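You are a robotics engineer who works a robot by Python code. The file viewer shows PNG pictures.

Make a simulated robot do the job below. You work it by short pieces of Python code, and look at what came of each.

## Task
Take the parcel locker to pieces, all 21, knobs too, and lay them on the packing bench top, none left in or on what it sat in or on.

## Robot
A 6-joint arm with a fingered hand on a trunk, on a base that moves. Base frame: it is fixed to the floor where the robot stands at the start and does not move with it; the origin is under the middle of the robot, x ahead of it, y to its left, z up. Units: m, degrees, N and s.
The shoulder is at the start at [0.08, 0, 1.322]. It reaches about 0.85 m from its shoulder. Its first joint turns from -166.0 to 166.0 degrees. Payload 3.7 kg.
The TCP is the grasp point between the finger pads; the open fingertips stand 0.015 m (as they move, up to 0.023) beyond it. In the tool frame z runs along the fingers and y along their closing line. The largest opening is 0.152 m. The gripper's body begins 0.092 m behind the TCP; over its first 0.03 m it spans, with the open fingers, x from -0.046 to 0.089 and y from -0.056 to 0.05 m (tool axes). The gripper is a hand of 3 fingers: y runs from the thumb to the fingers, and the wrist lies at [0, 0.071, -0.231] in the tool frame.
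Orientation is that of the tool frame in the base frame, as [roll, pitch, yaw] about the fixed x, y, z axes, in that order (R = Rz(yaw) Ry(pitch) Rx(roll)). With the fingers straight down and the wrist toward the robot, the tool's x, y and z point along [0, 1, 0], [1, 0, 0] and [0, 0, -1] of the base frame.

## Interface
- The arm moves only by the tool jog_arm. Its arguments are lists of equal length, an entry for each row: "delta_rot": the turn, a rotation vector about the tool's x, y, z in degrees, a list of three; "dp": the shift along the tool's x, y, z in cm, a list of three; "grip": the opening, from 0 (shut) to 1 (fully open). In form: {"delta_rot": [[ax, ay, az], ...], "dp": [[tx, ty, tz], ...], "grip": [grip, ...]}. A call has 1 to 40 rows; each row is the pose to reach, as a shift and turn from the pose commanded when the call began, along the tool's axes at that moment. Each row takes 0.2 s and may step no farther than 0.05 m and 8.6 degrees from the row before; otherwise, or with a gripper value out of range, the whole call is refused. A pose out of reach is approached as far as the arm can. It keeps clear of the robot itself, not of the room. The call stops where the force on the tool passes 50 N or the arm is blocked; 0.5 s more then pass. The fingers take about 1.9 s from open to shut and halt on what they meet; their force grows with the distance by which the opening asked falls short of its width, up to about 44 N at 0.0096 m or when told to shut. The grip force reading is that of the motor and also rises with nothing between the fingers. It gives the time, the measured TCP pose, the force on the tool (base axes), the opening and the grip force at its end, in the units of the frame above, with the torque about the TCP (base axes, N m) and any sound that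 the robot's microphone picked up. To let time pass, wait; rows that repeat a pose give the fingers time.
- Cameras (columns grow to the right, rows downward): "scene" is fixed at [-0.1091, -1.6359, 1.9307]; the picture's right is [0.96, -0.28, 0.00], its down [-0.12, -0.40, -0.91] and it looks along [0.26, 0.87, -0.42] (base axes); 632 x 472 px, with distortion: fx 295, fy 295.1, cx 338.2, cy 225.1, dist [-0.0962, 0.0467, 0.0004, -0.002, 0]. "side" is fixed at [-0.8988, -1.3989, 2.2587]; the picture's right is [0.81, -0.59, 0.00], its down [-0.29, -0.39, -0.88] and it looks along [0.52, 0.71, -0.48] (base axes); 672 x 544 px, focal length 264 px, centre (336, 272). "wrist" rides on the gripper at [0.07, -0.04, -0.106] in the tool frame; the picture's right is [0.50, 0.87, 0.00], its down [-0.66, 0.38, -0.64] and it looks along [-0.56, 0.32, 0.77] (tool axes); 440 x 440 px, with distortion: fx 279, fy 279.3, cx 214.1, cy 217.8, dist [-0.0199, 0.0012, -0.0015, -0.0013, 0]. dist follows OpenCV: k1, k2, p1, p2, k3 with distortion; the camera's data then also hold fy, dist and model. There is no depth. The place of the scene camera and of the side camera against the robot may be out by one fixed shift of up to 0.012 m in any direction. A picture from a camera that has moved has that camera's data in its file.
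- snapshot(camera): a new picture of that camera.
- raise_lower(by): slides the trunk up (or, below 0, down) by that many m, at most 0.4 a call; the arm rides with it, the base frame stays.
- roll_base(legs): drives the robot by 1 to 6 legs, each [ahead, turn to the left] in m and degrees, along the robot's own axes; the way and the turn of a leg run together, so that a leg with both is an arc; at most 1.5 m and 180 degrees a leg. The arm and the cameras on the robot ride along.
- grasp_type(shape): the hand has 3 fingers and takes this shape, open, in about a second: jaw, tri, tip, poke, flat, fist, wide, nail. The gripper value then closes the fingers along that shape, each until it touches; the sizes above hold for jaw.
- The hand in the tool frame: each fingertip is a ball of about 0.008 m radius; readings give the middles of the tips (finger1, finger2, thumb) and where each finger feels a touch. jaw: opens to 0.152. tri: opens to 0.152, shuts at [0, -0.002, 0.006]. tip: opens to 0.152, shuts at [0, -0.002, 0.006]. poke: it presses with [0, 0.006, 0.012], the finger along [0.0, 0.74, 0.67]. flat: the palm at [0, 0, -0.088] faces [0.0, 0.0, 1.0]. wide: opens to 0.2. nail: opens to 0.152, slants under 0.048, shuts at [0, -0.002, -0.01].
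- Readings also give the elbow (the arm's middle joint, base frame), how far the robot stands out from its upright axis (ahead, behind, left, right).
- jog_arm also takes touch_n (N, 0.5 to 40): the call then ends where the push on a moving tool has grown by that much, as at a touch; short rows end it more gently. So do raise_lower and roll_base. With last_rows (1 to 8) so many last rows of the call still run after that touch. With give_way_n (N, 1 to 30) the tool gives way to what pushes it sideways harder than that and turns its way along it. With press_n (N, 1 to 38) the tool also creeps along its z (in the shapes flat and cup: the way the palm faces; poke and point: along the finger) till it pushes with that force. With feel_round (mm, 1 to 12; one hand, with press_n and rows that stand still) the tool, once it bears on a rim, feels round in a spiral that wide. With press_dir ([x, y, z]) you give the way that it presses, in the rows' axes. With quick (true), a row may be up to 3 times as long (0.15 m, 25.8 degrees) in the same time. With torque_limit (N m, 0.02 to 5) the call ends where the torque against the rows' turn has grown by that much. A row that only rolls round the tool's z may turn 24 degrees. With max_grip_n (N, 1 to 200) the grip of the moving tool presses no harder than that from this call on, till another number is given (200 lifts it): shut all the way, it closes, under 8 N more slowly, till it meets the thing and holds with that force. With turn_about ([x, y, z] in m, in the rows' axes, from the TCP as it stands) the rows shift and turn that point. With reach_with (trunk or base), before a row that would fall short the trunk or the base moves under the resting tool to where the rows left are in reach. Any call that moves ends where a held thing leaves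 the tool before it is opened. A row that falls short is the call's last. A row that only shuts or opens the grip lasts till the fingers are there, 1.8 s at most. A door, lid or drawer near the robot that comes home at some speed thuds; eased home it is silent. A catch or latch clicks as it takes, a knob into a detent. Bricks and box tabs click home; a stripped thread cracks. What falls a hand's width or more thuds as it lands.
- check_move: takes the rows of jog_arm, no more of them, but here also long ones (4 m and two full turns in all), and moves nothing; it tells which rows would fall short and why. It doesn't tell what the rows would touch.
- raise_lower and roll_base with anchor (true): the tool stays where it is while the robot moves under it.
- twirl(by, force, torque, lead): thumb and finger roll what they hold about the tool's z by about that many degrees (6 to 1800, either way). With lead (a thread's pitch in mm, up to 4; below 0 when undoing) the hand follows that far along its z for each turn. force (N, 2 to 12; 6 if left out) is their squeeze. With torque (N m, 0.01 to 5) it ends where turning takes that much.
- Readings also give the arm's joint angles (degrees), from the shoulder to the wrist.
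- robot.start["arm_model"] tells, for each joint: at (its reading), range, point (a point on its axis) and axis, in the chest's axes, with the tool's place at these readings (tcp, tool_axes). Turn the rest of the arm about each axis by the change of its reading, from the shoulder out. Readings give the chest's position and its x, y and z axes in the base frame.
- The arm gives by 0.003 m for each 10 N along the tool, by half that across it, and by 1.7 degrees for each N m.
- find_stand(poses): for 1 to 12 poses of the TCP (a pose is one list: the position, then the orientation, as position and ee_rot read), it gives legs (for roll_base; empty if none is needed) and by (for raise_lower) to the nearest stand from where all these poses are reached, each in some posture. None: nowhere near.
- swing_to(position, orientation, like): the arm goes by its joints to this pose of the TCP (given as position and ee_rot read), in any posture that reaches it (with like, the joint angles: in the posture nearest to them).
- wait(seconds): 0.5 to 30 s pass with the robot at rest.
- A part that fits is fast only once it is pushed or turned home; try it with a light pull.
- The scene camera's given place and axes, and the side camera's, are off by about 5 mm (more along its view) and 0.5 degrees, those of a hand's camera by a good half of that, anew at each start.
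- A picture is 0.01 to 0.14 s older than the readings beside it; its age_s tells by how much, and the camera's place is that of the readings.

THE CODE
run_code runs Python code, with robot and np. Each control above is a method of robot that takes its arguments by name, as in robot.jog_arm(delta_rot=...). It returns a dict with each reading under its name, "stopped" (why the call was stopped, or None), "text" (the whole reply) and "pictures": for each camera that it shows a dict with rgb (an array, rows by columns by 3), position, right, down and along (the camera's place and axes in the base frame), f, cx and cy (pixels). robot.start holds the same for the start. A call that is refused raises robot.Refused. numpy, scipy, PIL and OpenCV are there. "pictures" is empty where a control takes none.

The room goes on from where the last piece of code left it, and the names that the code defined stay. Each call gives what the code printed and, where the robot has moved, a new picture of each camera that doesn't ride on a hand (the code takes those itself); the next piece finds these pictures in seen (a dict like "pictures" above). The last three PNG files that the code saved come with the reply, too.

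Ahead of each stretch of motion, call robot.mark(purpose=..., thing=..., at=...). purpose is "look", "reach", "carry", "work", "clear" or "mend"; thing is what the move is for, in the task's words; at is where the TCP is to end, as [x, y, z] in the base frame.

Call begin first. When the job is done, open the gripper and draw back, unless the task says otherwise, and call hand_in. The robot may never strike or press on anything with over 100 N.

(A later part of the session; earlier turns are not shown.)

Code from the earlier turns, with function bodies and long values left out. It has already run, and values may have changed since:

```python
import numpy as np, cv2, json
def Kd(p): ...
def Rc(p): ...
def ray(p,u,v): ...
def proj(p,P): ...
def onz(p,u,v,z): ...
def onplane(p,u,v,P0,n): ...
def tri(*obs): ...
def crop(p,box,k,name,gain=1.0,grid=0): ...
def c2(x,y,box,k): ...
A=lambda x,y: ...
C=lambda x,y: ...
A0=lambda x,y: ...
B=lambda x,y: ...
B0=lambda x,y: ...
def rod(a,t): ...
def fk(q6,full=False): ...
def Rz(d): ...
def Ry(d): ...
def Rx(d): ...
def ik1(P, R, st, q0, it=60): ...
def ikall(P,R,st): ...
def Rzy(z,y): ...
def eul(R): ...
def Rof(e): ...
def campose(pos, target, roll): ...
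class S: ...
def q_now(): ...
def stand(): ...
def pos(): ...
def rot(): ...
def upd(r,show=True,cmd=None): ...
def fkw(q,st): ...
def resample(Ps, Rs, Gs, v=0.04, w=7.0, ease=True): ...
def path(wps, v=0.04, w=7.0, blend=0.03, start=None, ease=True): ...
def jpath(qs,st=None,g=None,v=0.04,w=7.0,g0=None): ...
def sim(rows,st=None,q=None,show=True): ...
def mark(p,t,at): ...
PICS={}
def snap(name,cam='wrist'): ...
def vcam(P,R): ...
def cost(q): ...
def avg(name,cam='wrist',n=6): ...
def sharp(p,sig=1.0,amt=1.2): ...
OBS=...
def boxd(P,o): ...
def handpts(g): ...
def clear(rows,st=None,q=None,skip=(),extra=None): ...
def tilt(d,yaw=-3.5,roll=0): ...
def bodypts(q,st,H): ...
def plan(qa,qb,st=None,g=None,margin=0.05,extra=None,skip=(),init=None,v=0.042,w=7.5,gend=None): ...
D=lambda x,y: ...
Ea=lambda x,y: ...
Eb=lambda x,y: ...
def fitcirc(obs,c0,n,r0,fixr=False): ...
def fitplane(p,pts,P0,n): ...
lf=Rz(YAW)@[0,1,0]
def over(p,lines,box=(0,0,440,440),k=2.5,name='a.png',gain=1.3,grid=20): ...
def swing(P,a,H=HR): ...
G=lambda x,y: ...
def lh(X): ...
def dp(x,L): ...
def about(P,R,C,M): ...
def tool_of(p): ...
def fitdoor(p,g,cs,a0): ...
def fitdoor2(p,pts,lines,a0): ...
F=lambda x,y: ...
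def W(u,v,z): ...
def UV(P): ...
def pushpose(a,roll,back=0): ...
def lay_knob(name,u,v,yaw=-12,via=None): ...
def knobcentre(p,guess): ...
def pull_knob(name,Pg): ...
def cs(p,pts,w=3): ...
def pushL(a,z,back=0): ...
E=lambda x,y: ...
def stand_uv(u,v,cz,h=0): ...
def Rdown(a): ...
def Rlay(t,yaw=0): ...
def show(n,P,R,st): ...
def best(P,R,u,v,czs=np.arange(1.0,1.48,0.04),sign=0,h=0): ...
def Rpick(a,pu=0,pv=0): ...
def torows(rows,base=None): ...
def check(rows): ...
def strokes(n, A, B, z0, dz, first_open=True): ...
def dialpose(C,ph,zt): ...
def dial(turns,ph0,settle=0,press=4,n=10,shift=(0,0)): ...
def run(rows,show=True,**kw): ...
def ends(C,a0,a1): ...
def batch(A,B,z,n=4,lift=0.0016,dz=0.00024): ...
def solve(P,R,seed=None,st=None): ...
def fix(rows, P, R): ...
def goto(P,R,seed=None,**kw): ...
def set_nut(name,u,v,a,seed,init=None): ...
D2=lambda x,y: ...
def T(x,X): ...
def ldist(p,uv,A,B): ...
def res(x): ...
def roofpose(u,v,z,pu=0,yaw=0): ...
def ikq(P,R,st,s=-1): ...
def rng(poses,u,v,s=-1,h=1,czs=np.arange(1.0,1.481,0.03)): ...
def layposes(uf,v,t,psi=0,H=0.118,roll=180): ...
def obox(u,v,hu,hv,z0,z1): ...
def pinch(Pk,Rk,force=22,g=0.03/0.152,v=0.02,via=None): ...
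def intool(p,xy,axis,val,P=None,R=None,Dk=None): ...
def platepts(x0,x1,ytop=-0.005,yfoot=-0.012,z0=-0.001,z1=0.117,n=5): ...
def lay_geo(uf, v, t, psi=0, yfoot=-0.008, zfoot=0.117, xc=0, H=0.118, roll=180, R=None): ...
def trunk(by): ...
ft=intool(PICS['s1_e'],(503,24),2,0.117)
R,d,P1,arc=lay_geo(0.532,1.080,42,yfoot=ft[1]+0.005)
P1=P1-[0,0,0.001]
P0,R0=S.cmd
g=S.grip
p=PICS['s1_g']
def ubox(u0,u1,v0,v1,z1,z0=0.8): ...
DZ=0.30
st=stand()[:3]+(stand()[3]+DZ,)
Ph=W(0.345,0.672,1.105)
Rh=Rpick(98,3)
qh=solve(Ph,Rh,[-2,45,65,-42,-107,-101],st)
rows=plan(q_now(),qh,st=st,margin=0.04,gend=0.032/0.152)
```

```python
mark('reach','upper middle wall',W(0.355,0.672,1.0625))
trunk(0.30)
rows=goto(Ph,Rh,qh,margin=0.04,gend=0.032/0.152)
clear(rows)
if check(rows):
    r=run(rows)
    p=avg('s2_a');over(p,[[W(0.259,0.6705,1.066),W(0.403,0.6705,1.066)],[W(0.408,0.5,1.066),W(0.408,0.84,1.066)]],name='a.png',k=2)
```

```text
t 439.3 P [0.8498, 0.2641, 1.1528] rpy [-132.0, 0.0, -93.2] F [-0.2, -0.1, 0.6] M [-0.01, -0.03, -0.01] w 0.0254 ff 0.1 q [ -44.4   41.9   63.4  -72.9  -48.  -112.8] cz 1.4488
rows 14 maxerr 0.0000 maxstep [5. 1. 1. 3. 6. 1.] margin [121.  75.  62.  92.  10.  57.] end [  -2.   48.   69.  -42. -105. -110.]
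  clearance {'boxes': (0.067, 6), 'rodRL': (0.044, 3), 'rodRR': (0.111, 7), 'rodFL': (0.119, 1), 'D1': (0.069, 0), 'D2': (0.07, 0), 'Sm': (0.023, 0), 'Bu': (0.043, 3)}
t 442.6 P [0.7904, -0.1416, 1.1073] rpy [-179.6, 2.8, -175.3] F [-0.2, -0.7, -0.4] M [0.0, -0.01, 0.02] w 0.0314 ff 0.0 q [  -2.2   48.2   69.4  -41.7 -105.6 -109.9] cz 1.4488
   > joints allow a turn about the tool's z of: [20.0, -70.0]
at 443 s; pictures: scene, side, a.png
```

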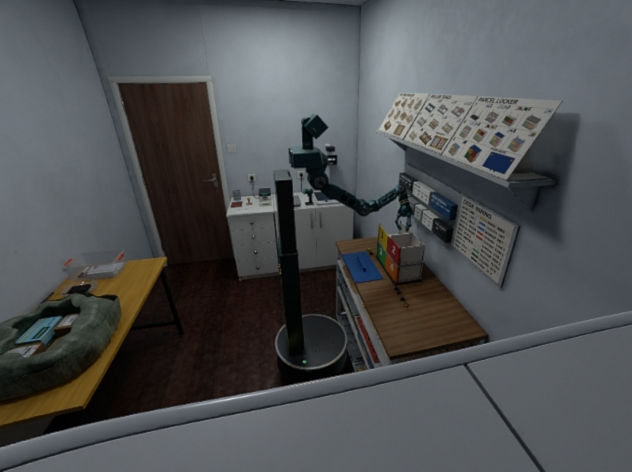

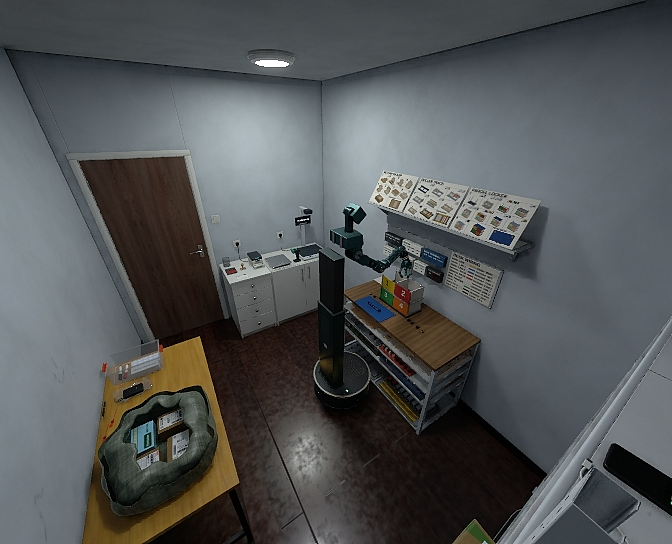

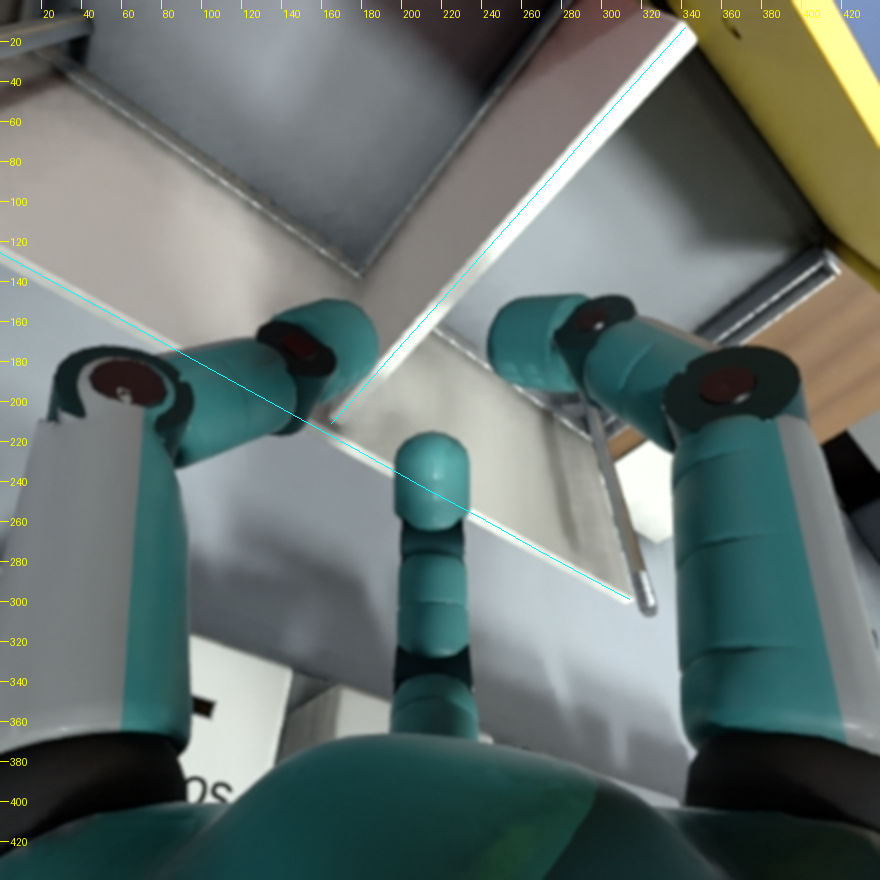

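```python
Pk=W(0.355,0.672,1.0622);Rk=Rdown(90)
r=pinch(Pk,Rk,via=[(Pk+[-0.002,0,0.018],Rpick(92,1),0.031/0.152)])
def liftout(name,at,h=0.02,touch=8):
    P0,R0=S.cmd;mark('carry',name,at)
    r=run([(P0+[0,0,h*t],R0,0) for t in(0.22,0.48,0.74,1)],touch_n=touch);print('   tips',r['fingertips']);return r
if r and not r['stopped'] and r['finger_force']>15 and r['width']>0.003:
    r=liftout('upper middle wall',W(0.42,0.96,0.824),0.022)
p=avg('s2_b');over(p,[],name='a.png',k=2)
```

```text
rows 7 maxerr 0.0000 maxstep [0. 2. 7. 0. 2. 5.] margin [162.  71.  47. 122.  10.  65.] end [  -2.   53.   49.  -41. -101.  -96.]
t 445.4 P [0.7998, -0.1431, 1.0659] rpy [-180.0, 0.0, 176.9] F [-0.4, 0.3, -1.1] M [0.01, -0.01, -0.05] w 0.0082 ff 21.9 q [  -2.1   53.    49.9  -41.1 -101.7  -96.1] cz 1.4488
   > mean force: [-0.33, 0.17, 0.53]
   > touch: [[0.006, -0.0006, 0.0053], [-0.0072, -0.0011, 0.0038], [0.0, -0.0081, 0.0053]]
   > joints allow a turn about the tool's z of: [20.0, -70.0]
   tips [[0.0071, 0.0038, 0.0065], [-0.0094, 0.0052, 0.0033], [-0.0006, -0.0135, 0.0058]]
t 446.8 P [0.7999, -0.1431, 1.088] rpy [-180.0, 0.1, 176.8] F [0.6, 0.4, -1.0] M [-0.02, 0.02, 0.02] w 0.0083 ff 21.8 q [  -2.1   53.6   53.5  -41.7 -104.8  -99. ] cz 1.4488
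   > touch: [[0.0037, -0.0005, 0.0055], -, [-0.0008, -0.0078, 0.0066]]
   > joints allow a turn about the tool's z of: [30.0, -70.0]
   tips [[0.0046, 0.003, 0.0052], [-0.0064, 0.003, 0.0014], [-0.0004, -0.0131, 0.0059]]
at 447 s; pictures: scene, side, a.png
```

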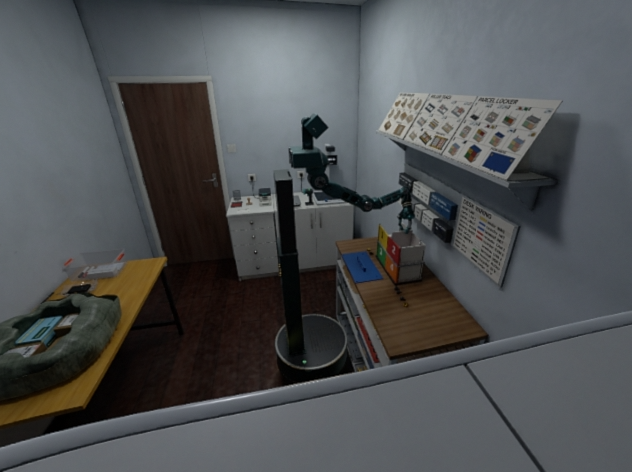

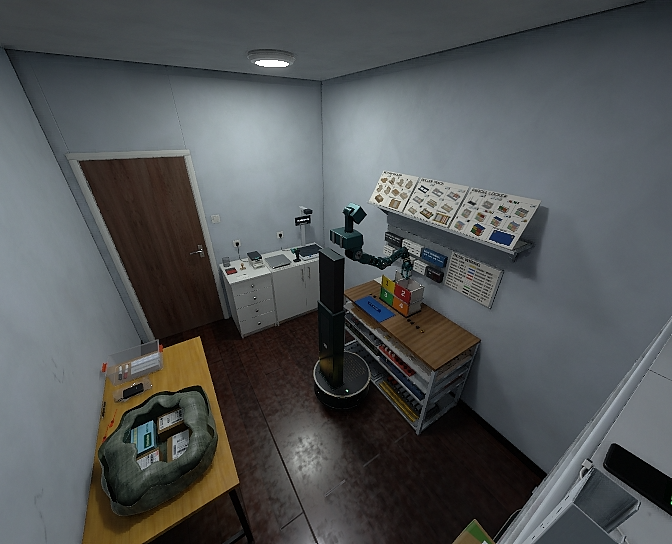

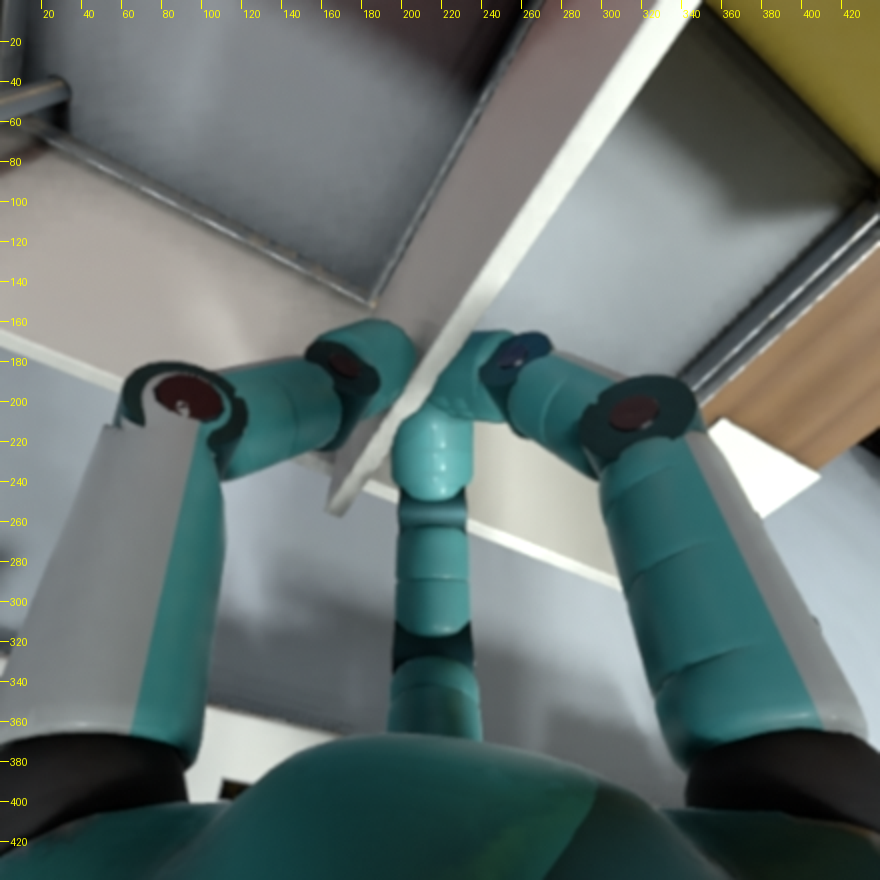

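```python
p=PICS['s2_b']
print([intool(p,xy,2,0.118) for xy in((545,2),(380,300))],[intool(p,xy,2,0.0) for xy in((325,509),(340,517),(655,2),(705,2))])
OBS.pop('Sm')
ex=platepts(-0.048,0.096,-0.005,-0.002,0,0.118,9)
def Sp(u,v,z,a,pu=0): R=Rpick(a,pu);return (W(u,v,z)-R@[0.024,0,0],R,0)
R,d,P1,arc=lay_geo(0.527,0.937,42,yfoot=0.003,zfoot=0.118,xc=0.024)
DZ=0.19
Pp=P1-d*0.045+lf*0.015+[0,0,0.02+DZ]
z=S.cmd[0][2]+0.006
wps=[Sp(0.327,0.695,z,120),Sp(0.322,0.755,z,157),Sp(0.32,0.83,z,173),Sp(0.325,0.945,z+0.004,179,6),(Pp,R,0)]
rows=path(wps,blend=0.04)
Q=clear(rows,extra=ex);ok=check(rows);print(ok,UV(Pp))
st=stand()[:3]+(stand()[3]-DZ,)
clear([(Pp-[0,0,DZ],R,0),(P1,R,0),(arc(1),R,0.17)],st=st,q=Q[-1])
for k in('D1','D2','Bu','rodRL','lower','boxes'):print(k,np.round([boxd(P+ex@R_.T,OBS[k]).min() for P,R_,g in rows],3))
```

```text
[array([ 0.0815, -0.004 ,  0.118 ]), array([-0.0384, -0.003 ,  0.118 ])] [array([-0.0476, -0.0067, -0.    ]), array([-0.0485, -0.0016,  0.    ]), array([ 0.0838, -0.0078,  0.    ]), array([ 0.0878, -0.0012, -0.    ])]
rows 22 maxerr 0.0001 maxstep [ 4.  2.  5. 12.  7. 11.] margin [131.  72.  53.  95.  12.  14.] end [ -33.   29.   74.  -69.  -37. -115.]
  clearance {'wall': (0.065, 15), 'boxes': (0.061, 23), 'rodRL': (0.026, 13), 'rodRR': (0.119, 7), 'rodFL': (0.065, 0), 'lower': (0.009, 15), 'D1': (0.007, 39), 'D2': (0.005, 39), 'Bu': (0.001, 14)}
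True [0.3963 0.976  1.0917]
rows 3 maxerr 0.0000 maxstep [ 4.  6. 16. 17.  7. 20.] margin [131.  89.  50.  68.  78.  57.] end [-31.  32.  52. -96. -32. -81.]
  clearance {'bench': (0.003, 0), 'wall': (0.09, 6), 'roof': (0.073, 12), 'rsign': (0.087, 14), 'rodRL': (0.045, 10), 'rodFL': (0.073, 12), 'lower': (0.02, 10), 'D1': (0.07, 12), 'Bu': (0.031, 10)}
D1 [0.007 0.009 0.012 0.015 0.017 0.019 0.022 0.027 0.033 0.04  0.047 0.054 0.063 0.07  0.078 0.093 0.105 0.117 0.127 0.138 0.149 0.154]
D2 [0.005 0.005 0.007 0.009 0.012 0.016 0.021 0.027 0.034 0.044 0.06  0.085 0.12  0.156 0.194 0.218 0.229 0.236 0.242 0.249 0.256 0.259]
Bu [0.001 0.003 0.005 0.009 0.013 0.018 0.025 0.032 0.039 0.047 0.055 0.069 0.078 0.076 0.068 0.051 0.038 0.035 0.036 0.038 0.045 0.049]
rodRL [0.138 0.125 0.111 0.097 0.082 0.067 0.05  0.036 0.026 0.026 0.039 0.053 0.06  0.058 0.054 0.05  0.05  0.052 0.054 0.055 0.056 0.057]
lower [0.009 0.01  0.012 0.013 0.014 0.014 0.014 0.014 0.014 0.014 0.014 0.014 0.015 0.016 0.018 0.027 0.035 0.04  0.046 0.062 0.082 0.09 ]
boxes [0.082 0.084 0.086 0.089 0.093 0.098 0.104 0.111 0.118 0.126 0.134 0.142 0.149 0.151 0.151 0.142 0.13  0.113 0.097 0.081 0.066 0.061]
at 447 s; pictures: scene, side
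```

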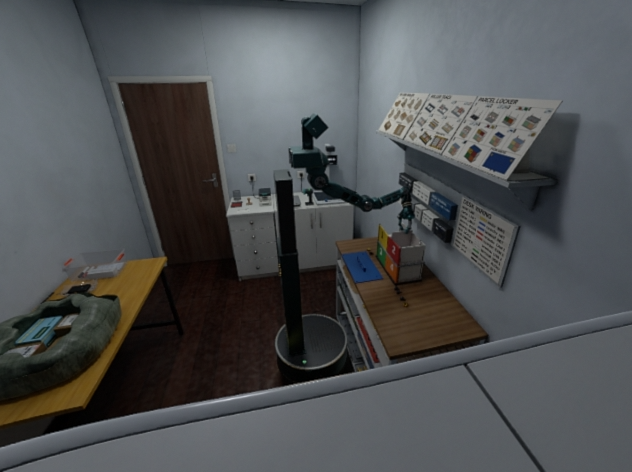

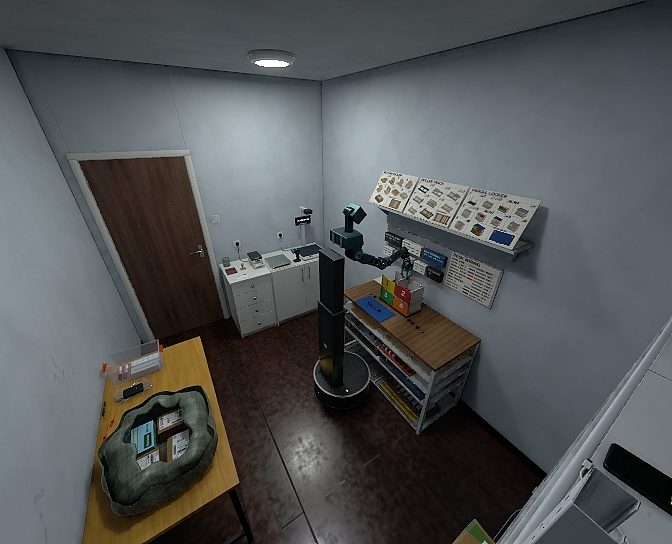

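```python
z=S.cmd[0][2]+0.018
wps=[Sp(0.327,0.695,z,120),Sp(0.322,0.755,z,157),Sp(0.32,0.83,z,173),Sp(0.325,0.945,z-0.003,179,6),(Pp,R,0)]
rows=path(wps,blend=0.04)
Q=clear(rows,extra=ex)
if check(rows):
    r=run(rows)
    if not r['stopped'] and r['width']>0.004:
        r=trunk(-DZ);print(r['fingertips'],S.cmd[0]-pos())
    p=avg('s2_c');over(p,[[W(0.544,0.9,0.8),W(0.544,1.15,0.8),W(0.3,1.15,0.8)]],name='a.png',k=2)
```

```text
rows 22 maxerr 0.0001 maxstep [ 4.  3.  5. 12.  7. 12.] margin [131.  72.  54.  95.  12.  13.] end [ -33.   29.   74.  -69.  -37. -115.]
  clearance {'wall': (0.065, 21), 'boxes': (0.061, 26), 'rodRL': (0.026, 14), 'rodRR': (0.119, 7), 'rodFL': (0.067, 0), 'lower': (0.011, 15), 'D1': (0.007, 39), 'D2': (0.005, 39), 'Bu': (0.001, 14)}
t 451.6 P [0.8566, 0.1596, 1.0965] rpy [-131.8, 0.0, -93.2] F [0.1, 0.5, 0.0] M [-0.01, 0.03, 0.0] w 0.0083 ff 21.8 q [ -33.9   29.1   74.9  -68.   -37.9 -115.8] cz 1.4488
   > touch: [-, -, [0.0, -0.0088, 0.0068]]
   > joints allow a turn about the tool's z of: [320.0, -20.0]
t 454.5 P [0.8568, 0.1594, 0.9076] rpy [-131.9, 0.0, -93.2] F [-0.7, 0.3, -1.1] M [0.03, 0.06, 0.01] w 0.0083 ff 22.2 q [ -33.9   29.1   74.8  -68.3  -37.9 -115.5] cz 1.2602
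   > touch: [-, -, [0.0007, -0.0089, 0.0059]]
[[0.0046, 0.003, 0.0052], [-0.0064, 0.003, 0.0014], [-0.0004, -0.0131, 0.0059]] [ 0.001   0.0002 -0.0045]
at 454 s; pictures: scene, side, a.png
```

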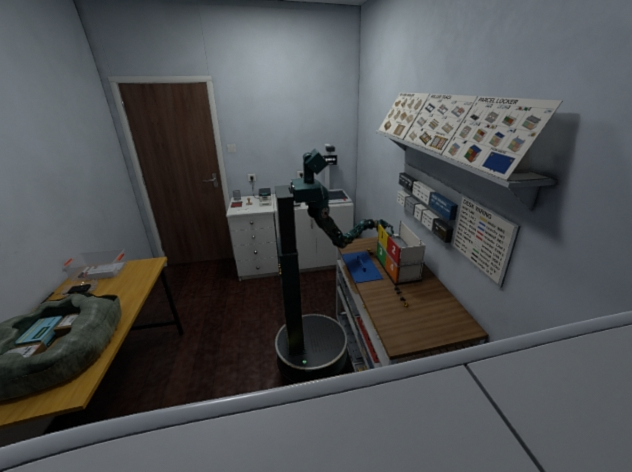

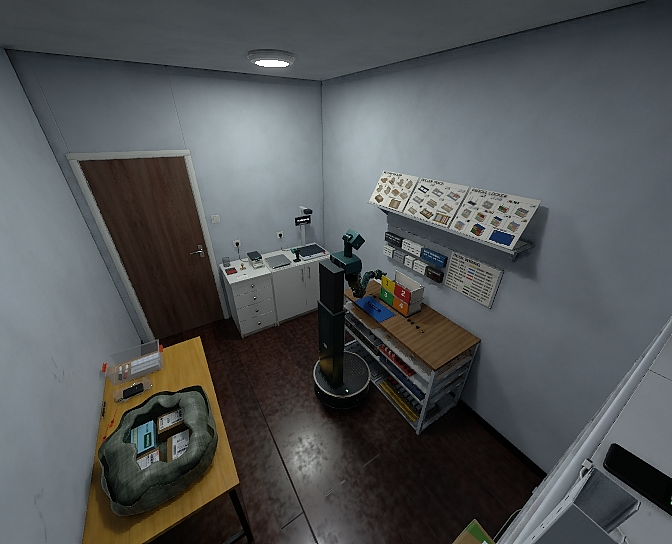

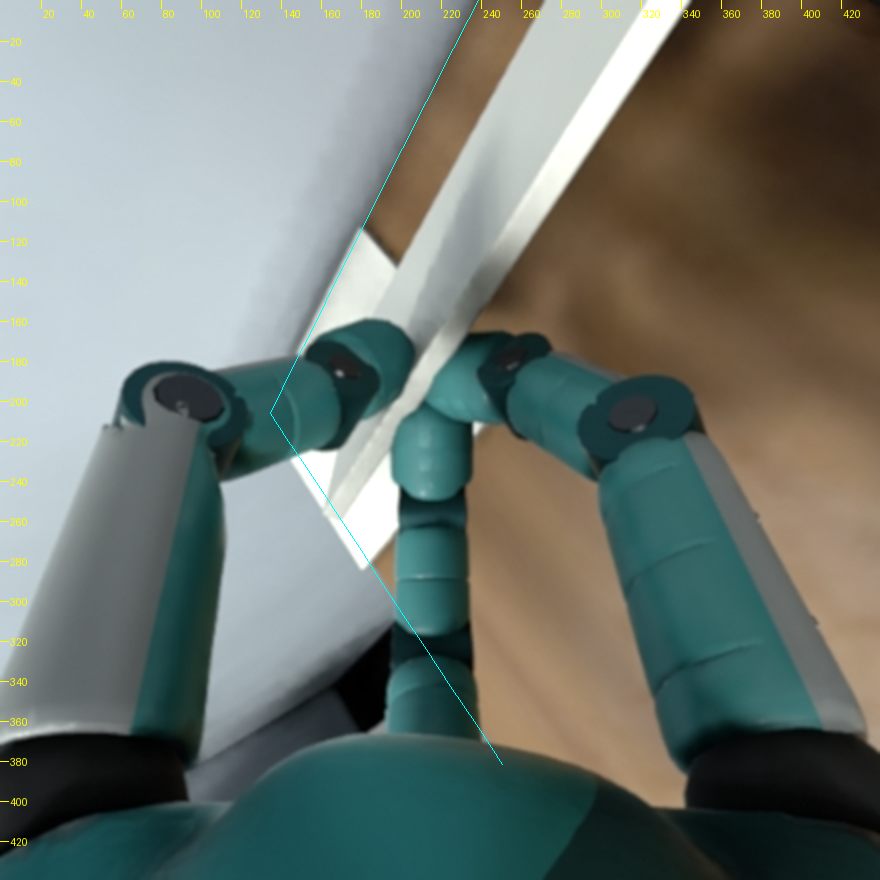

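```python
def layrows(R,d,P1,arc,dz=-0.003,back=0.023,up=0.028):
    o=np.array([0,0,dz]);P1=P1+o;g=0.026/0.152
    A=path([(P1+[0,0,0.008]-d*0.005,R,0),(P1,R,0)],v=0.02,blend=0.01)
    A+=[(P1,R,0.014/0.152)]+[(arc(s)+o*(1-0.2*s),R,(0.014+0.012*s)/0.152) for s in(0.15,0.42,0.7,0.9,1.0)]
    P0=A[-1][0]
    B=[(P0-d*back*0.26,R,g),(P0-d*back*0.6,R,g),(P0-d*back+[0,0,0.001],R,g),(P0-d*(back+0.009)+[0,0,0.010],R,g),(P0-d*(back+0.014)+[0,0,up],R,g)]
    return A,B
def dolay(name,A,B):
    clear(A+B)
    if not check(A+B):return None
    r=run(A)
    if r['stopped']:return r
    mark('clear',name,B[-1][0]);return run(B)
R,d,P1,arc=lay_geo(0.531,0.934,42,yfoot=0.001,zfoot=0.118,xc=0.024)
A,B=layrows(R,d,P1,arc)
r=dolay('upper middle wall',A,B)
p=avg('s2_d');over(p,[[W(0.544,0.8,0.8),W(0.544,1.15,0.8),W(0.3,1.15,0.8)]],name='a.png',k=2)
```

```text
rows 15 maxerr 0.0002 maxstep [2. 2. 6. 7. 3. 8.] margin [131.  88.  47.  65.  79.  59.] end [ -33.   25.   70.  -80.  -34. -101.]
  clearance {'bench': (0.0, 0), 'wall': (0.083, 6), 'roof': (0.07, 12), 'rsign': (0.079, 14), 'rodRL': (0.042, 10), 'rodFL': (0.07, 10), 'lower': (0.017, 10), 'D1': (0.064, 10), 'Bu': (0.027, 10)}
t 457.2 P [0.8791, 0.1407, 0.826] rpy [-131.8, 0.0, -93.2] F [0.4, 0.6, 0.7] M [0.02, -0.01, 0.0] w 0.026 ff 0.2 q [-30.5  32.3  51.2 -97.4 -31.7 -80.3] cz 1.2602
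   > joints allow a turn about the tool's z of: [60.0, -20.0]
t 458.9 P [0.8404, 0.142, 0.8525] rpy [-131.9, 0.0, -93.2] F [0.1, 1.1, -0.7] M [-0.01, 0.02, 0.0] w 0.026 ff 0.0 q [ -33.1   24.3   71.1  -79.   -34.6 -102.1] cz 1.2602
   > joints allow a turn about the tool's z of: [310.0, -20.0]
at 459 s; pictures: scene, side, a.png
```

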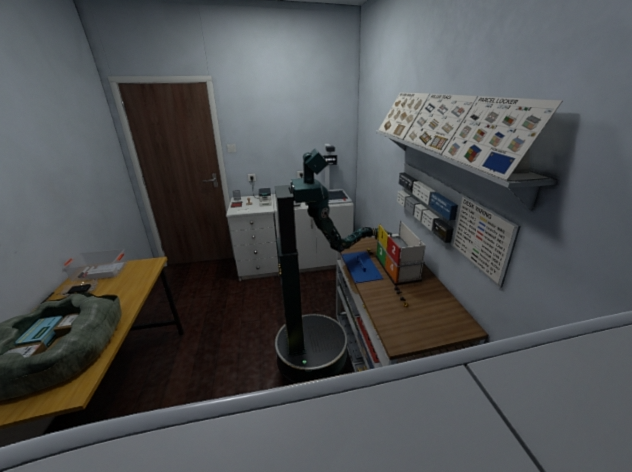

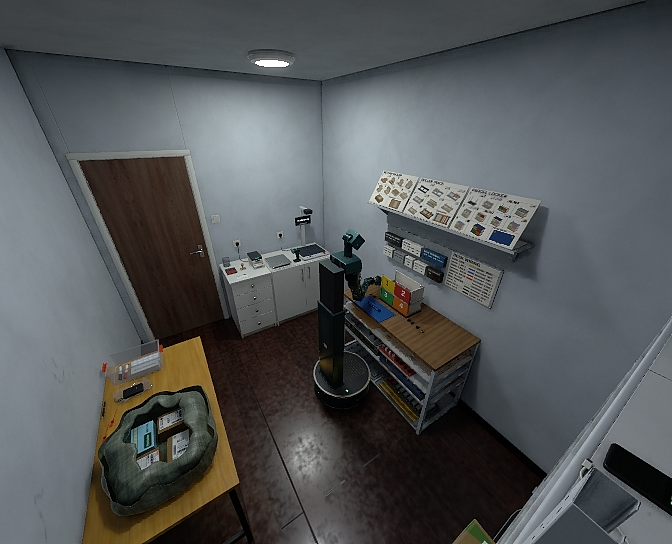

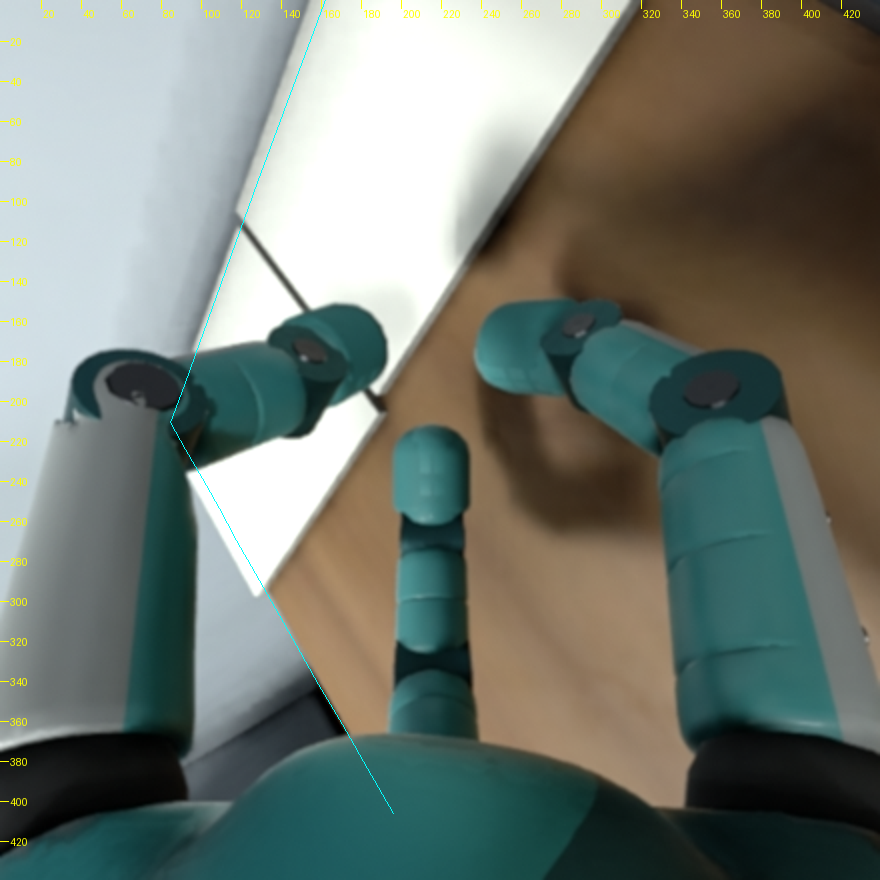

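```python
p=PICS['s2_d']
for xy in((378,398),(237,210),(630,3)):print(np.round(UV(onz(p,*D2(*xy),0.805)),4))
DZ=0.19;st=stand()[:3]+(stand()[3]+DZ,)
Ph=W(0.328,0.505,1.102);Rh=Rpick(94,2)
qh=solve(Ph,Rh,[16,50,60,-39,-98,-115],st);print(qh.round(0))
rows=plan(q_now(),qh,st=st,margin=0.04,gend=0.032/0.152,init=[0,10,0,0,0,0]+[0]*6)
Q=clear(rows,st=st);print(np.round([UV(P) for P,R_,g in rows],3))
```

```text
[0.4251 1.0069 0.805 ]
[0.5442 1.0059 0.805 ]
[0.4258 0.8691 0.805 ]
[  16.   50.   65.  -37.  -96. -119.]
rows 17 maxerr 0.0001 maxstep [6. 2. 3. 4. 8. 4.] margin [131.  74.  63.  85.  13.  43.] end [  16.   50.   65.  -37.  -96. -119.]
  clearance {'boxes': (0.068, 6), 'rodRL': (0.039, 0), 'rodRR': (0.028, 3), 'rodFL': (0.088, 9), 'rodFR': (0.054, 0), 'lower': (0.116, 0), 'D1': (0.084, 0), 'D2': (0.053, 0), 'Sr': (0.021, 0), 'Bu': (0.054, 3)}
[[0.384 0.95  1.063]
 [0.388 0.929 1.095]
 [0.388 0.904 1.119]
 [0.386 0.878 1.134]
 [0.381 0.853 1.144]
 [0.374 0.829 1.149]
 [0.367 0.806 1.151]
 [0.359 0.784 1.152]
 [0.351 0.761 1.151]
 [0.344 0.738 1.15 ]
 [0.338 0.71  1.147]
 [0.335 0.676 1.143]
 [0.334 0.636 1.136]
 [0.334 0.597 1.127]
 [0.333 0.559 1.117]
 [0.33  0.52  1.106]
 [0.328 0.505 1.102]]
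at 459 s; pictures: none, as the robot has not moved
```

```python
mark('reach','upper right side wall',W(0.331,0.503,1.06))
trunk(DZ)
rows=goto(Ph,Rh,qh,margin=0.04,gend=0.032/0.152,init=[0,10,0,0,0,0]+[0]*6)
clear(rows)
if check(rows):
    r=run(rows)
    p=avg('s3_a');over(p,[[W(0.259,0.503,1.066),W(0.403,0.503,1.066)],[W(0.408,0.5,1.066),W(0.408,0.84,1.066)]],name='a.png',k=2)
```

```text
t 461.8 P [0.8412, 0.1407, 1.0423] rpy [-131.9, 0.0, -93.2] F [-0.3, 0.2, 0.0] M [0.0, 0.01, 0.03] w 0.026 ff 0.1 q [ -33.    24.2   71.2  -78.9  -34.6 -102.2] cz 1.4495
rows 17 maxerr 0.0001 maxstep [6. 2. 3. 4. 8. 4.] margin [131.  74.  63.  85.  13.  44.] end [  16.   50.   65.  -37.  -96. -119.]
  clearance {'boxes': (0.066, 6), 'rodRL': (0.036, 0), 'rodRR': (0.028, 3), 'rodFL': (0.086, 9), 'rodFR': (0.054, 0), 'lower': (0.111, 0), 'D1': (0.084, 0), 'D2': (0.053, 0), 'Sr': (0.021, 0), 'Bu': (0.053, 0)}
t 465.8 P [0.761, -0.3074, 1.106] rpy [179.9, 2.2, -179.1] F [0.0, 0.2, 0.1] M [-0.06, 0.0, 0.01] w 0.0312 ff 0.1 q [  16.1   49.1   67.   -36.9  -96.9 -119.6] cz 1.4495
   > joints allow a turn about the tool's z of: [50.0, -50.0]
at 466 s; pictures: scene, side, a.png
```

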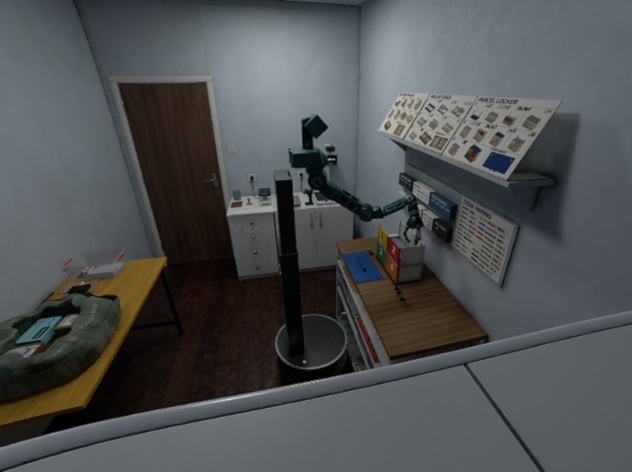

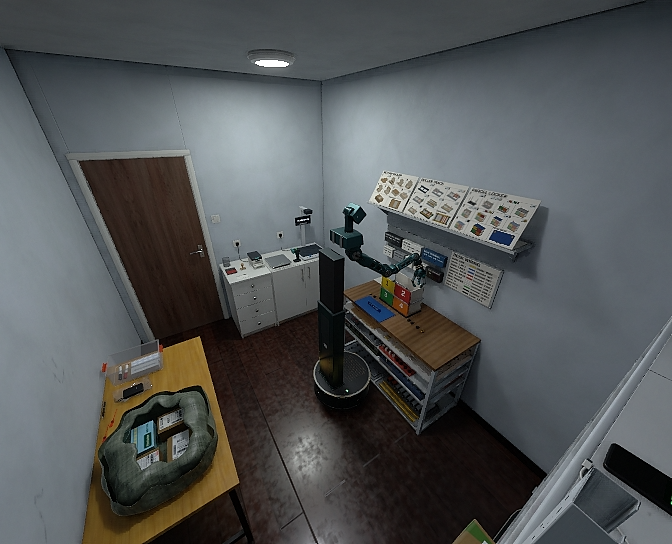

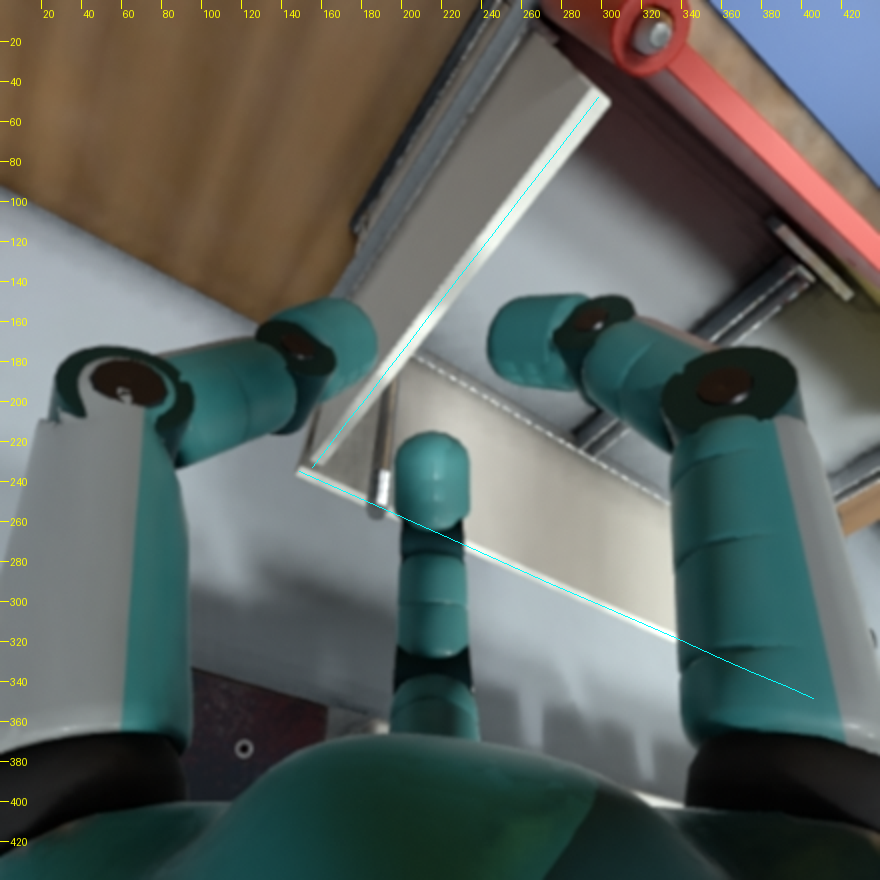

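```python
Pk=W(0.331,0.5035,1.0595);Rk=Rdown(90)
r=pinch(Pk,Rk)
if r and not r['stopped'] and r['finger_force']>15 and r['width']>0.003:
    r=liftout('upper right side wall',W(0.285,1.08,0.824),0.02)
p=avg('s3_b');over(p,[],name='a.png',k=2)
OBS.pop('Sr')
ex=platepts(-0.072,0.072,-0.005,-0.005,-0.003,0.115,9)
R,d,P1,arc=lay_geo(0.400,1.080,42,yfoot=-0.003,zfoot=0.115)
DZ=0.19
Pp=P1-d*0.01+[0,0,0.02+DZ]
wps=[(W(0.328,0.485,1.13),Rpick(92,1),0),(W(0.305,0.49,1.228),Rpick(110,14)),(W(0.30,0.67,1.225),Rpick(145,22)),(W(0.30,0.88,1.215),Rpick(172,32)),(W(0.30,1.03,1.15),Rpick(179,44)),(Pp,R)]
rows=path(wps,blend=0.05,v=0.045)
Q=clear(rows,extra=ex);print(check(rows),UV(Pp));print(Q[:,4:].round(0).T)
for k in('D1','D2','Bu','rodRR','rodRL','rodFL','rodFR','boxes'):print(k,np.round([boxd(P+ex@R_.T,OBS[k]).min() for P,R_,g in rows],3))
```

```text
rows 7 maxerr 0.0002 maxstep [0. 1. 5. 0. 2. 3.] margin [148.  73.  50. 126.  20.  55.] end [  16.   51.   52.  -38.  -91. -110.]
t 468.6 P [0.7644, -0.3098, 1.0612] rpy [179.7, 0.1, 177.0] F [0.2, 0.7, 0.3] M [0.01, 0.01, -0.02] w 0.0065 ff 21.6 q [  15.9   50.4   54.6  -38.1  -92.1 -111.1] cz 1.45
   > mean force: [-0.24, 0.01, 0.49]
   > touch: [[0.0028, 0.0, 0.0063], -, [-0.0002, -0.0077, 0.0057]]
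   > joints allow a turn about the tool's z of: [30.0, -60.0]
   tips [[0.0057, 0.0039, 0.0054], [-0.006, 0.0023, 0.0033], [-0.0005, -0.0124, 0.0065]]
t 469.8 P [0.7666, -0.3103, 1.0835] rpy [179.7, 0.2, 177.0] F [0.3, 0.7, -0.8] M [-0.01, 0.0, -0.04] w 0.0064 ff 21.8 q [  15.8   51.4   57.   -38.2  -94.7 -113.1] cz 1.45
   > touch: [-, -, [0.0, -0.0072, 0.0067]]
   > joints allow a turn about the tool's z of: [30.0, -60.0]
   tips [[0.0057, 0.0039, 0.0054], [-0.006, 0.0023, 0.0033], [-0.0005, -0.0124, 0.0065]]
rows 21 maxerr 0.0001 maxstep [ 6.  3. 12. 10.  6. 14.] margin [113.  71.  23.  85.  11.  14.] end [ -51.   30.   72.  -79.  -53. -106.]
  clearance {'shelf': (0.059, 12), 'boxes': (0.081, 13), 'rodRL': (0.033, 39), 'rodRR': (0.022, 18), 'rodFL': (0.111, 38), 'rodFR': (0.013, 38), 'lower': (0.03, 39), 'D1': (0.081, 39), 'D2': (0.008, 38), 'Bu': (0.007, 15)}
True [0.3025 1.08   1.0852]
[[ -95.  -96.  -99. -101. -102. -103. -104. -103. -102. -101.  -99.  -96.  -93.  -89.  -85.  -79.  -73.  -67.  -61.  -57.  -54.  -53.]
 [-113. -116. -124. -132. -138. -142. -146. -148. -151. -153. -155. -157. -157. -158. -158. -156. -151. -145. -136. -125. -112. -106.]]
D1 [0.184 0.197 0.202 0.203 0.194 0.174 0.149 0.127 0.107 0.091 0.081 0.088 0.097 0.107 0.114 0.114 0.118 0.135 0.152 0.164 0.171]
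D2 [0.008 0.02  0.027 0.034 0.04  0.043 0.048 0.054 0.061 0.069 0.078 0.09  0.116 0.15  0.186 0.22  0.252 0.285 0.314 0.335 0.344]
Bu [0.009 0.013 0.007 0.038 0.059 0.067 0.068 0.069 0.07  0.07  0.07  0.069 0.068 0.067 0.062 0.053 0.067 0.098 0.131 0.157 0.167]
rodRR [0.029 0.032 0.027 0.022 0.033 0.044 0.063 0.083 0.099 0.114 0.14  0.173 0.21  0.25  0.291 0.33  0.369 0.408 0.443 0.47  0.481]
rodRL [0.325 0.328 0.322 0.311 0.29  0.257 0.217 0.178 0.139 0.099 0.06  0.042 0.039 0.038 0.033 0.039 0.073 0.112 0.146 0.173 0.184]
rodFL [0.348 0.36  0.364 0.361 0.345 0.317 0.282 0.248 0.216 0.185 0.158 0.139 0.125 0.119 0.117 0.111 0.118 0.137 0.151 0.166 0.174]
rodFR [0.013 0.025 0.032 0.036 0.038 0.039 0.047 0.067 0.094 0.126 0.165 0.205 0.247 0.29  0.332 0.369 0.405 0.442 0.473 0.496 0.506]
boxes [0.081 0.084 0.086 0.081 0.083 0.084 0.087 0.09  0.093 0.097 0.1   0.102 0.104 0.107 0.107 0.108 0.107 0.106 0.108 0.123 0.133]
at 470 s; pictures: scene, side, a.png
```

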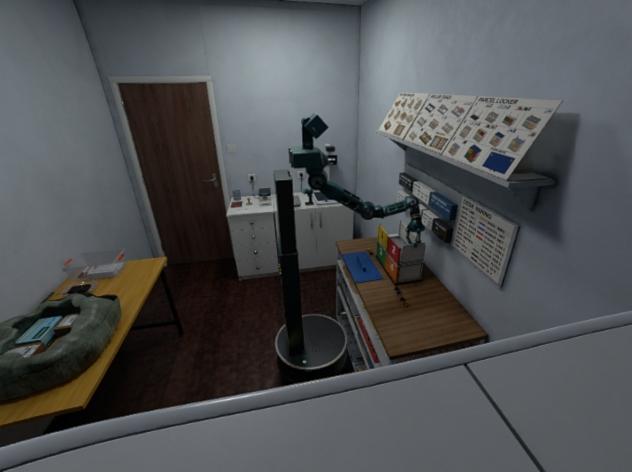

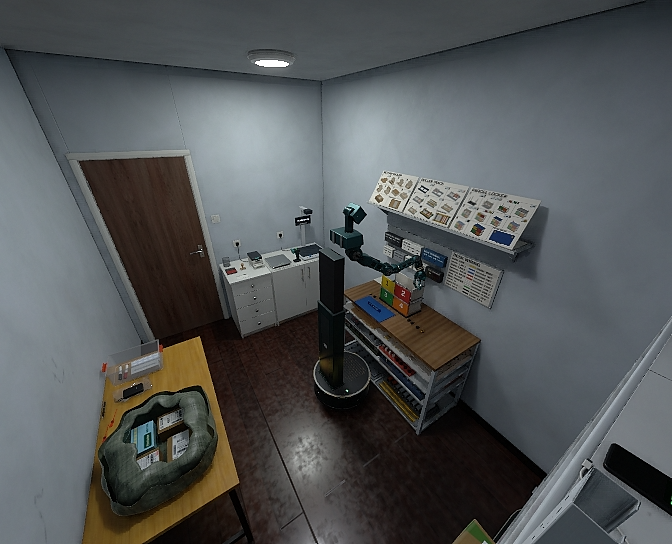

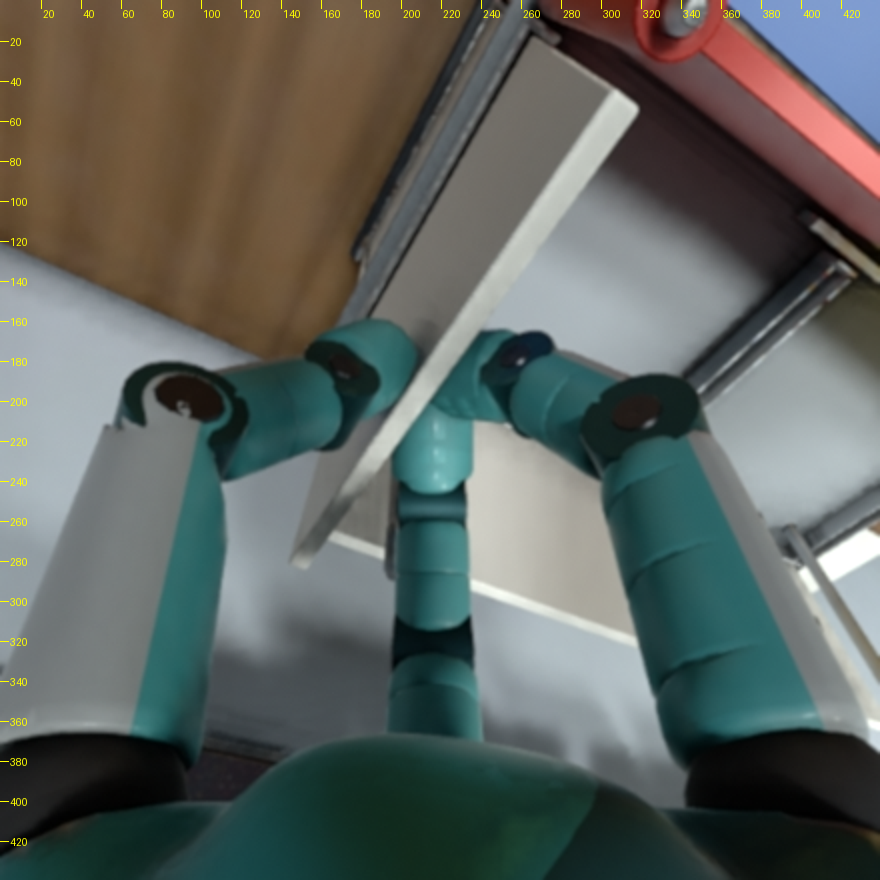

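```python
ft=intool(PICS['s3_b'],(534,36),2,0.114);print(ft)
ex=platepts(-0.072,0.072,-0.004,ft[1]+0.0025,-0.004,0.114,9)
wps=[(W(0.326,0.474,1.125),Rpick(91,1),0),(W(0.305,0.478,1.228),Rpick(105,13)),(W(0.30,0.67,1.225),Rpick(145,22)),(W(0.30,0.88,1.215),Rpick(172,32)),(W(0.30,1.03,1.15),Rpick(179,44)),(Pp,R)]
rows=path(wps,blend=0.05,v=0.045)
Q=clear(rows,extra=ex)
print(np.round([boxd(P+ex@R_.T,OBS['Bu']).min() for P,R_,g in rows],3))
if check(rows):
    r=run(rows)
    if not r['stopped'] and r['width']>0.004:
        r=trunk(-DZ);print(r['fingertips'],S.cmd[0]-pos())
    p=avg('s3_c');over(p,[[W(0.544,0.9,0.8),W(0.544,1.15,0.8),W(0.2,1.15,0.8)]],name='a.png',k=2)
```

```text
[ 0.0734 -0.0013  0.114 ]
rows 21 maxerr 0.0002 maxstep [ 6.  3. 13. 10.  6. 14.] margin [113.  71.  23.  85.  11.  14.] end [ -51.   30.   72.  -79.  -53. -106.]
  clearance {'shelf': (0.053, 12), 'boxes': (0.082, 13), 'rodRL': (0.037, 36), 'rodRR': (0.028, 18), 'rodFL': (0.108, 38), 'rodFR': (0.012, 39), 'lower': (0.029, 39), 'D1': (0.076, 39), 'D2': (0.006, 39), 'Bu': (0.009, 15)}
[0.009 0.019 0.018 0.048 0.064 0.068 0.069 0.07  0.071 0.071 0.071 0.07  0.069 0.069 0.065 0.055 0.068 0.098 0.131 0.157 0.168]
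t 474.6 P [0.7677, 0.2665, 1.0892] rpy [-131.9, 0.3, -93.0] F [-0.2, 0.8, -0.6] M [0.03, 0.01, -0.01] w 0.0064 ff 22.0 q [ -51.3   29.2   73.1  -78.3  -53.3 -106.6] cz 1.45
   > touch: [-, -, [-0.0003, -0.0098, 0.006]]
   > joints allow a turn about the tool's z of: [310.0, -40.0]
t 477.5 P [0.77, 0.2672, 0.9005] rpy [-131.9, 0.3, -92.8] F [0.0, 0.7, -0.4] M [0.0, 0.03, 0.03] w 0.0064 ff 21.4 q [ -51.2   29.3   72.8  -78.4  -53.3 -106.3] cz 1.2611
   > touch: [-, -, [-0.0007, -0.009, 0.0066]]
[[0.0051, 0.003, 0.0056], [-0.0049, 0.0021, 0.0037], [-0.0005, -0.0124, 0.0065]] [ 0.0002  0.0016 -0.0042]
at 478 s; pictures: scene, side, a.png
```

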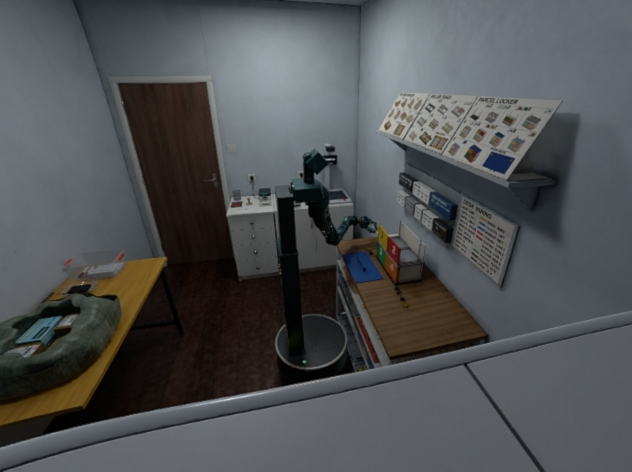

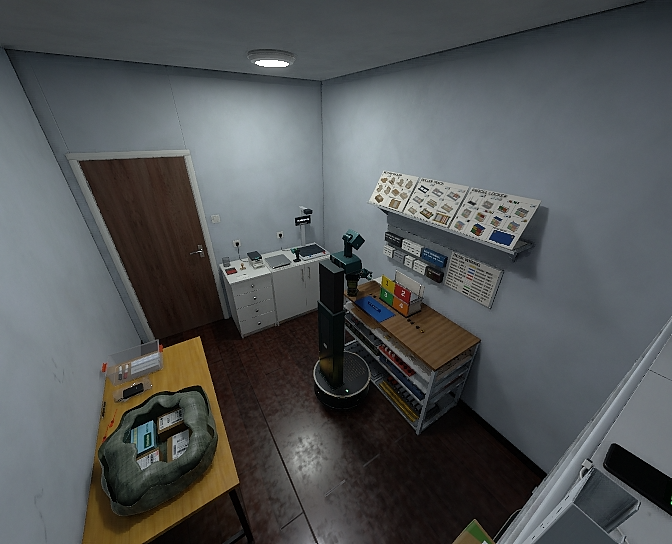

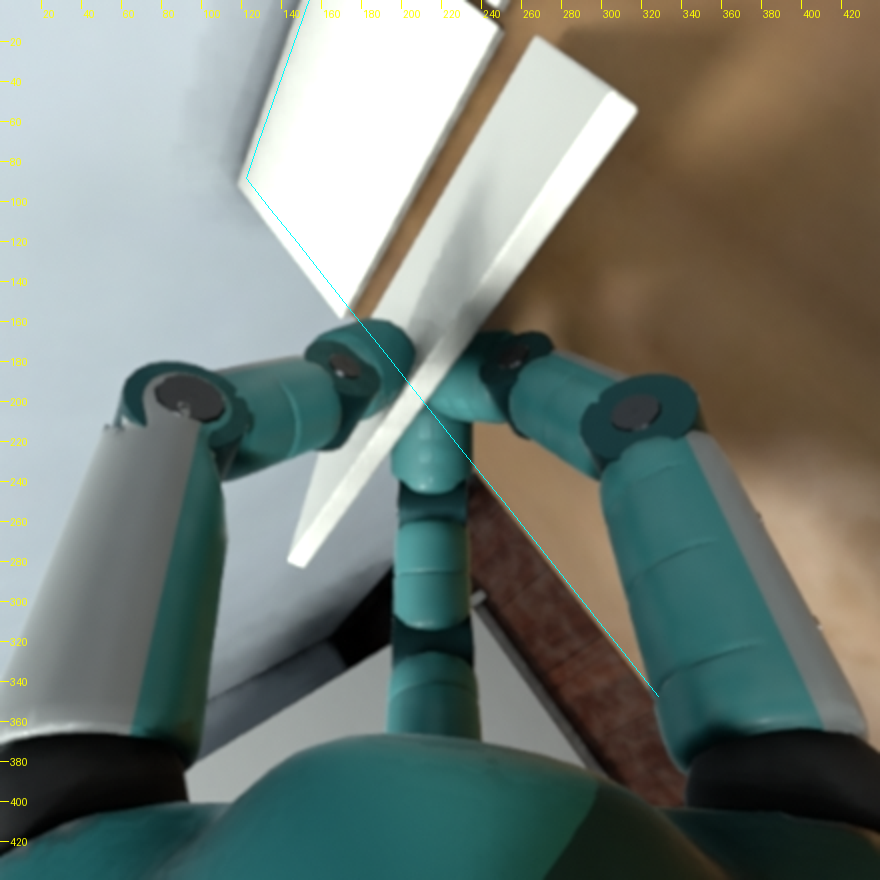

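```python
R,d,P1,arc=lay_geo(0.404,1.080,42,yfoot=0.0035,zfoot=0.114)
A,B=layrows(R,d,P1,arc)
r=dolay('upper right side wall',A,B)
p=avg('s3_d');over(p,[[W(0.544,0.8,0.8),W(0.544,1.15,0.8),W(0.1,1.15,0.8)]],name='a.png',k=2)
p=PICS['s3_b'];crop(p,(330,80,440,220),7,'b.png',1.5,10);crop(PICS['s3_a'],(270,70,440,260),5,'c.png',1.5,10)
```

```text
rows 13 maxerr 0.0002 maxstep [1. 2. 5. 3. 2. 5.] margin [109.  90.  52.  72.  58.  70.] end [-55.  24.  70. -85. -57. -97.]
  clearance {'bench': (0.0, 0), 'roof': (0.104, 14)}
t 480.0 P [0.7617, 0.2684, 0.8236] rpy [-131.7, 0.2, -93.0] F [-0.3, -0.4, -0.7] M [0.0, -0.02, 0.03] w 0.0256 ff 0.1 q [-51.9  29.5  55.8 -91.5 -52.5 -85.1] cz 1.2611
   > joints allow a turn about the tool's z of: [60.0, -40.0]
t 481.4 P [0.7251, 0.2707, 0.8518] rpy [-131.8, 0.3, -92.9] F [-0.4, -0.1, 0.5] M [0.01, 0.0, 0.0] w 0.0261 ff 0.0 q [-55.8  24.2  71.2 -84.2 -56.7 -97.4] cz 1.2611
   > joints allow a turn about the tool's z of: [300.0, -40.0]
at 481 s; pictures: scene, side, a.png, b.png, c.png
```

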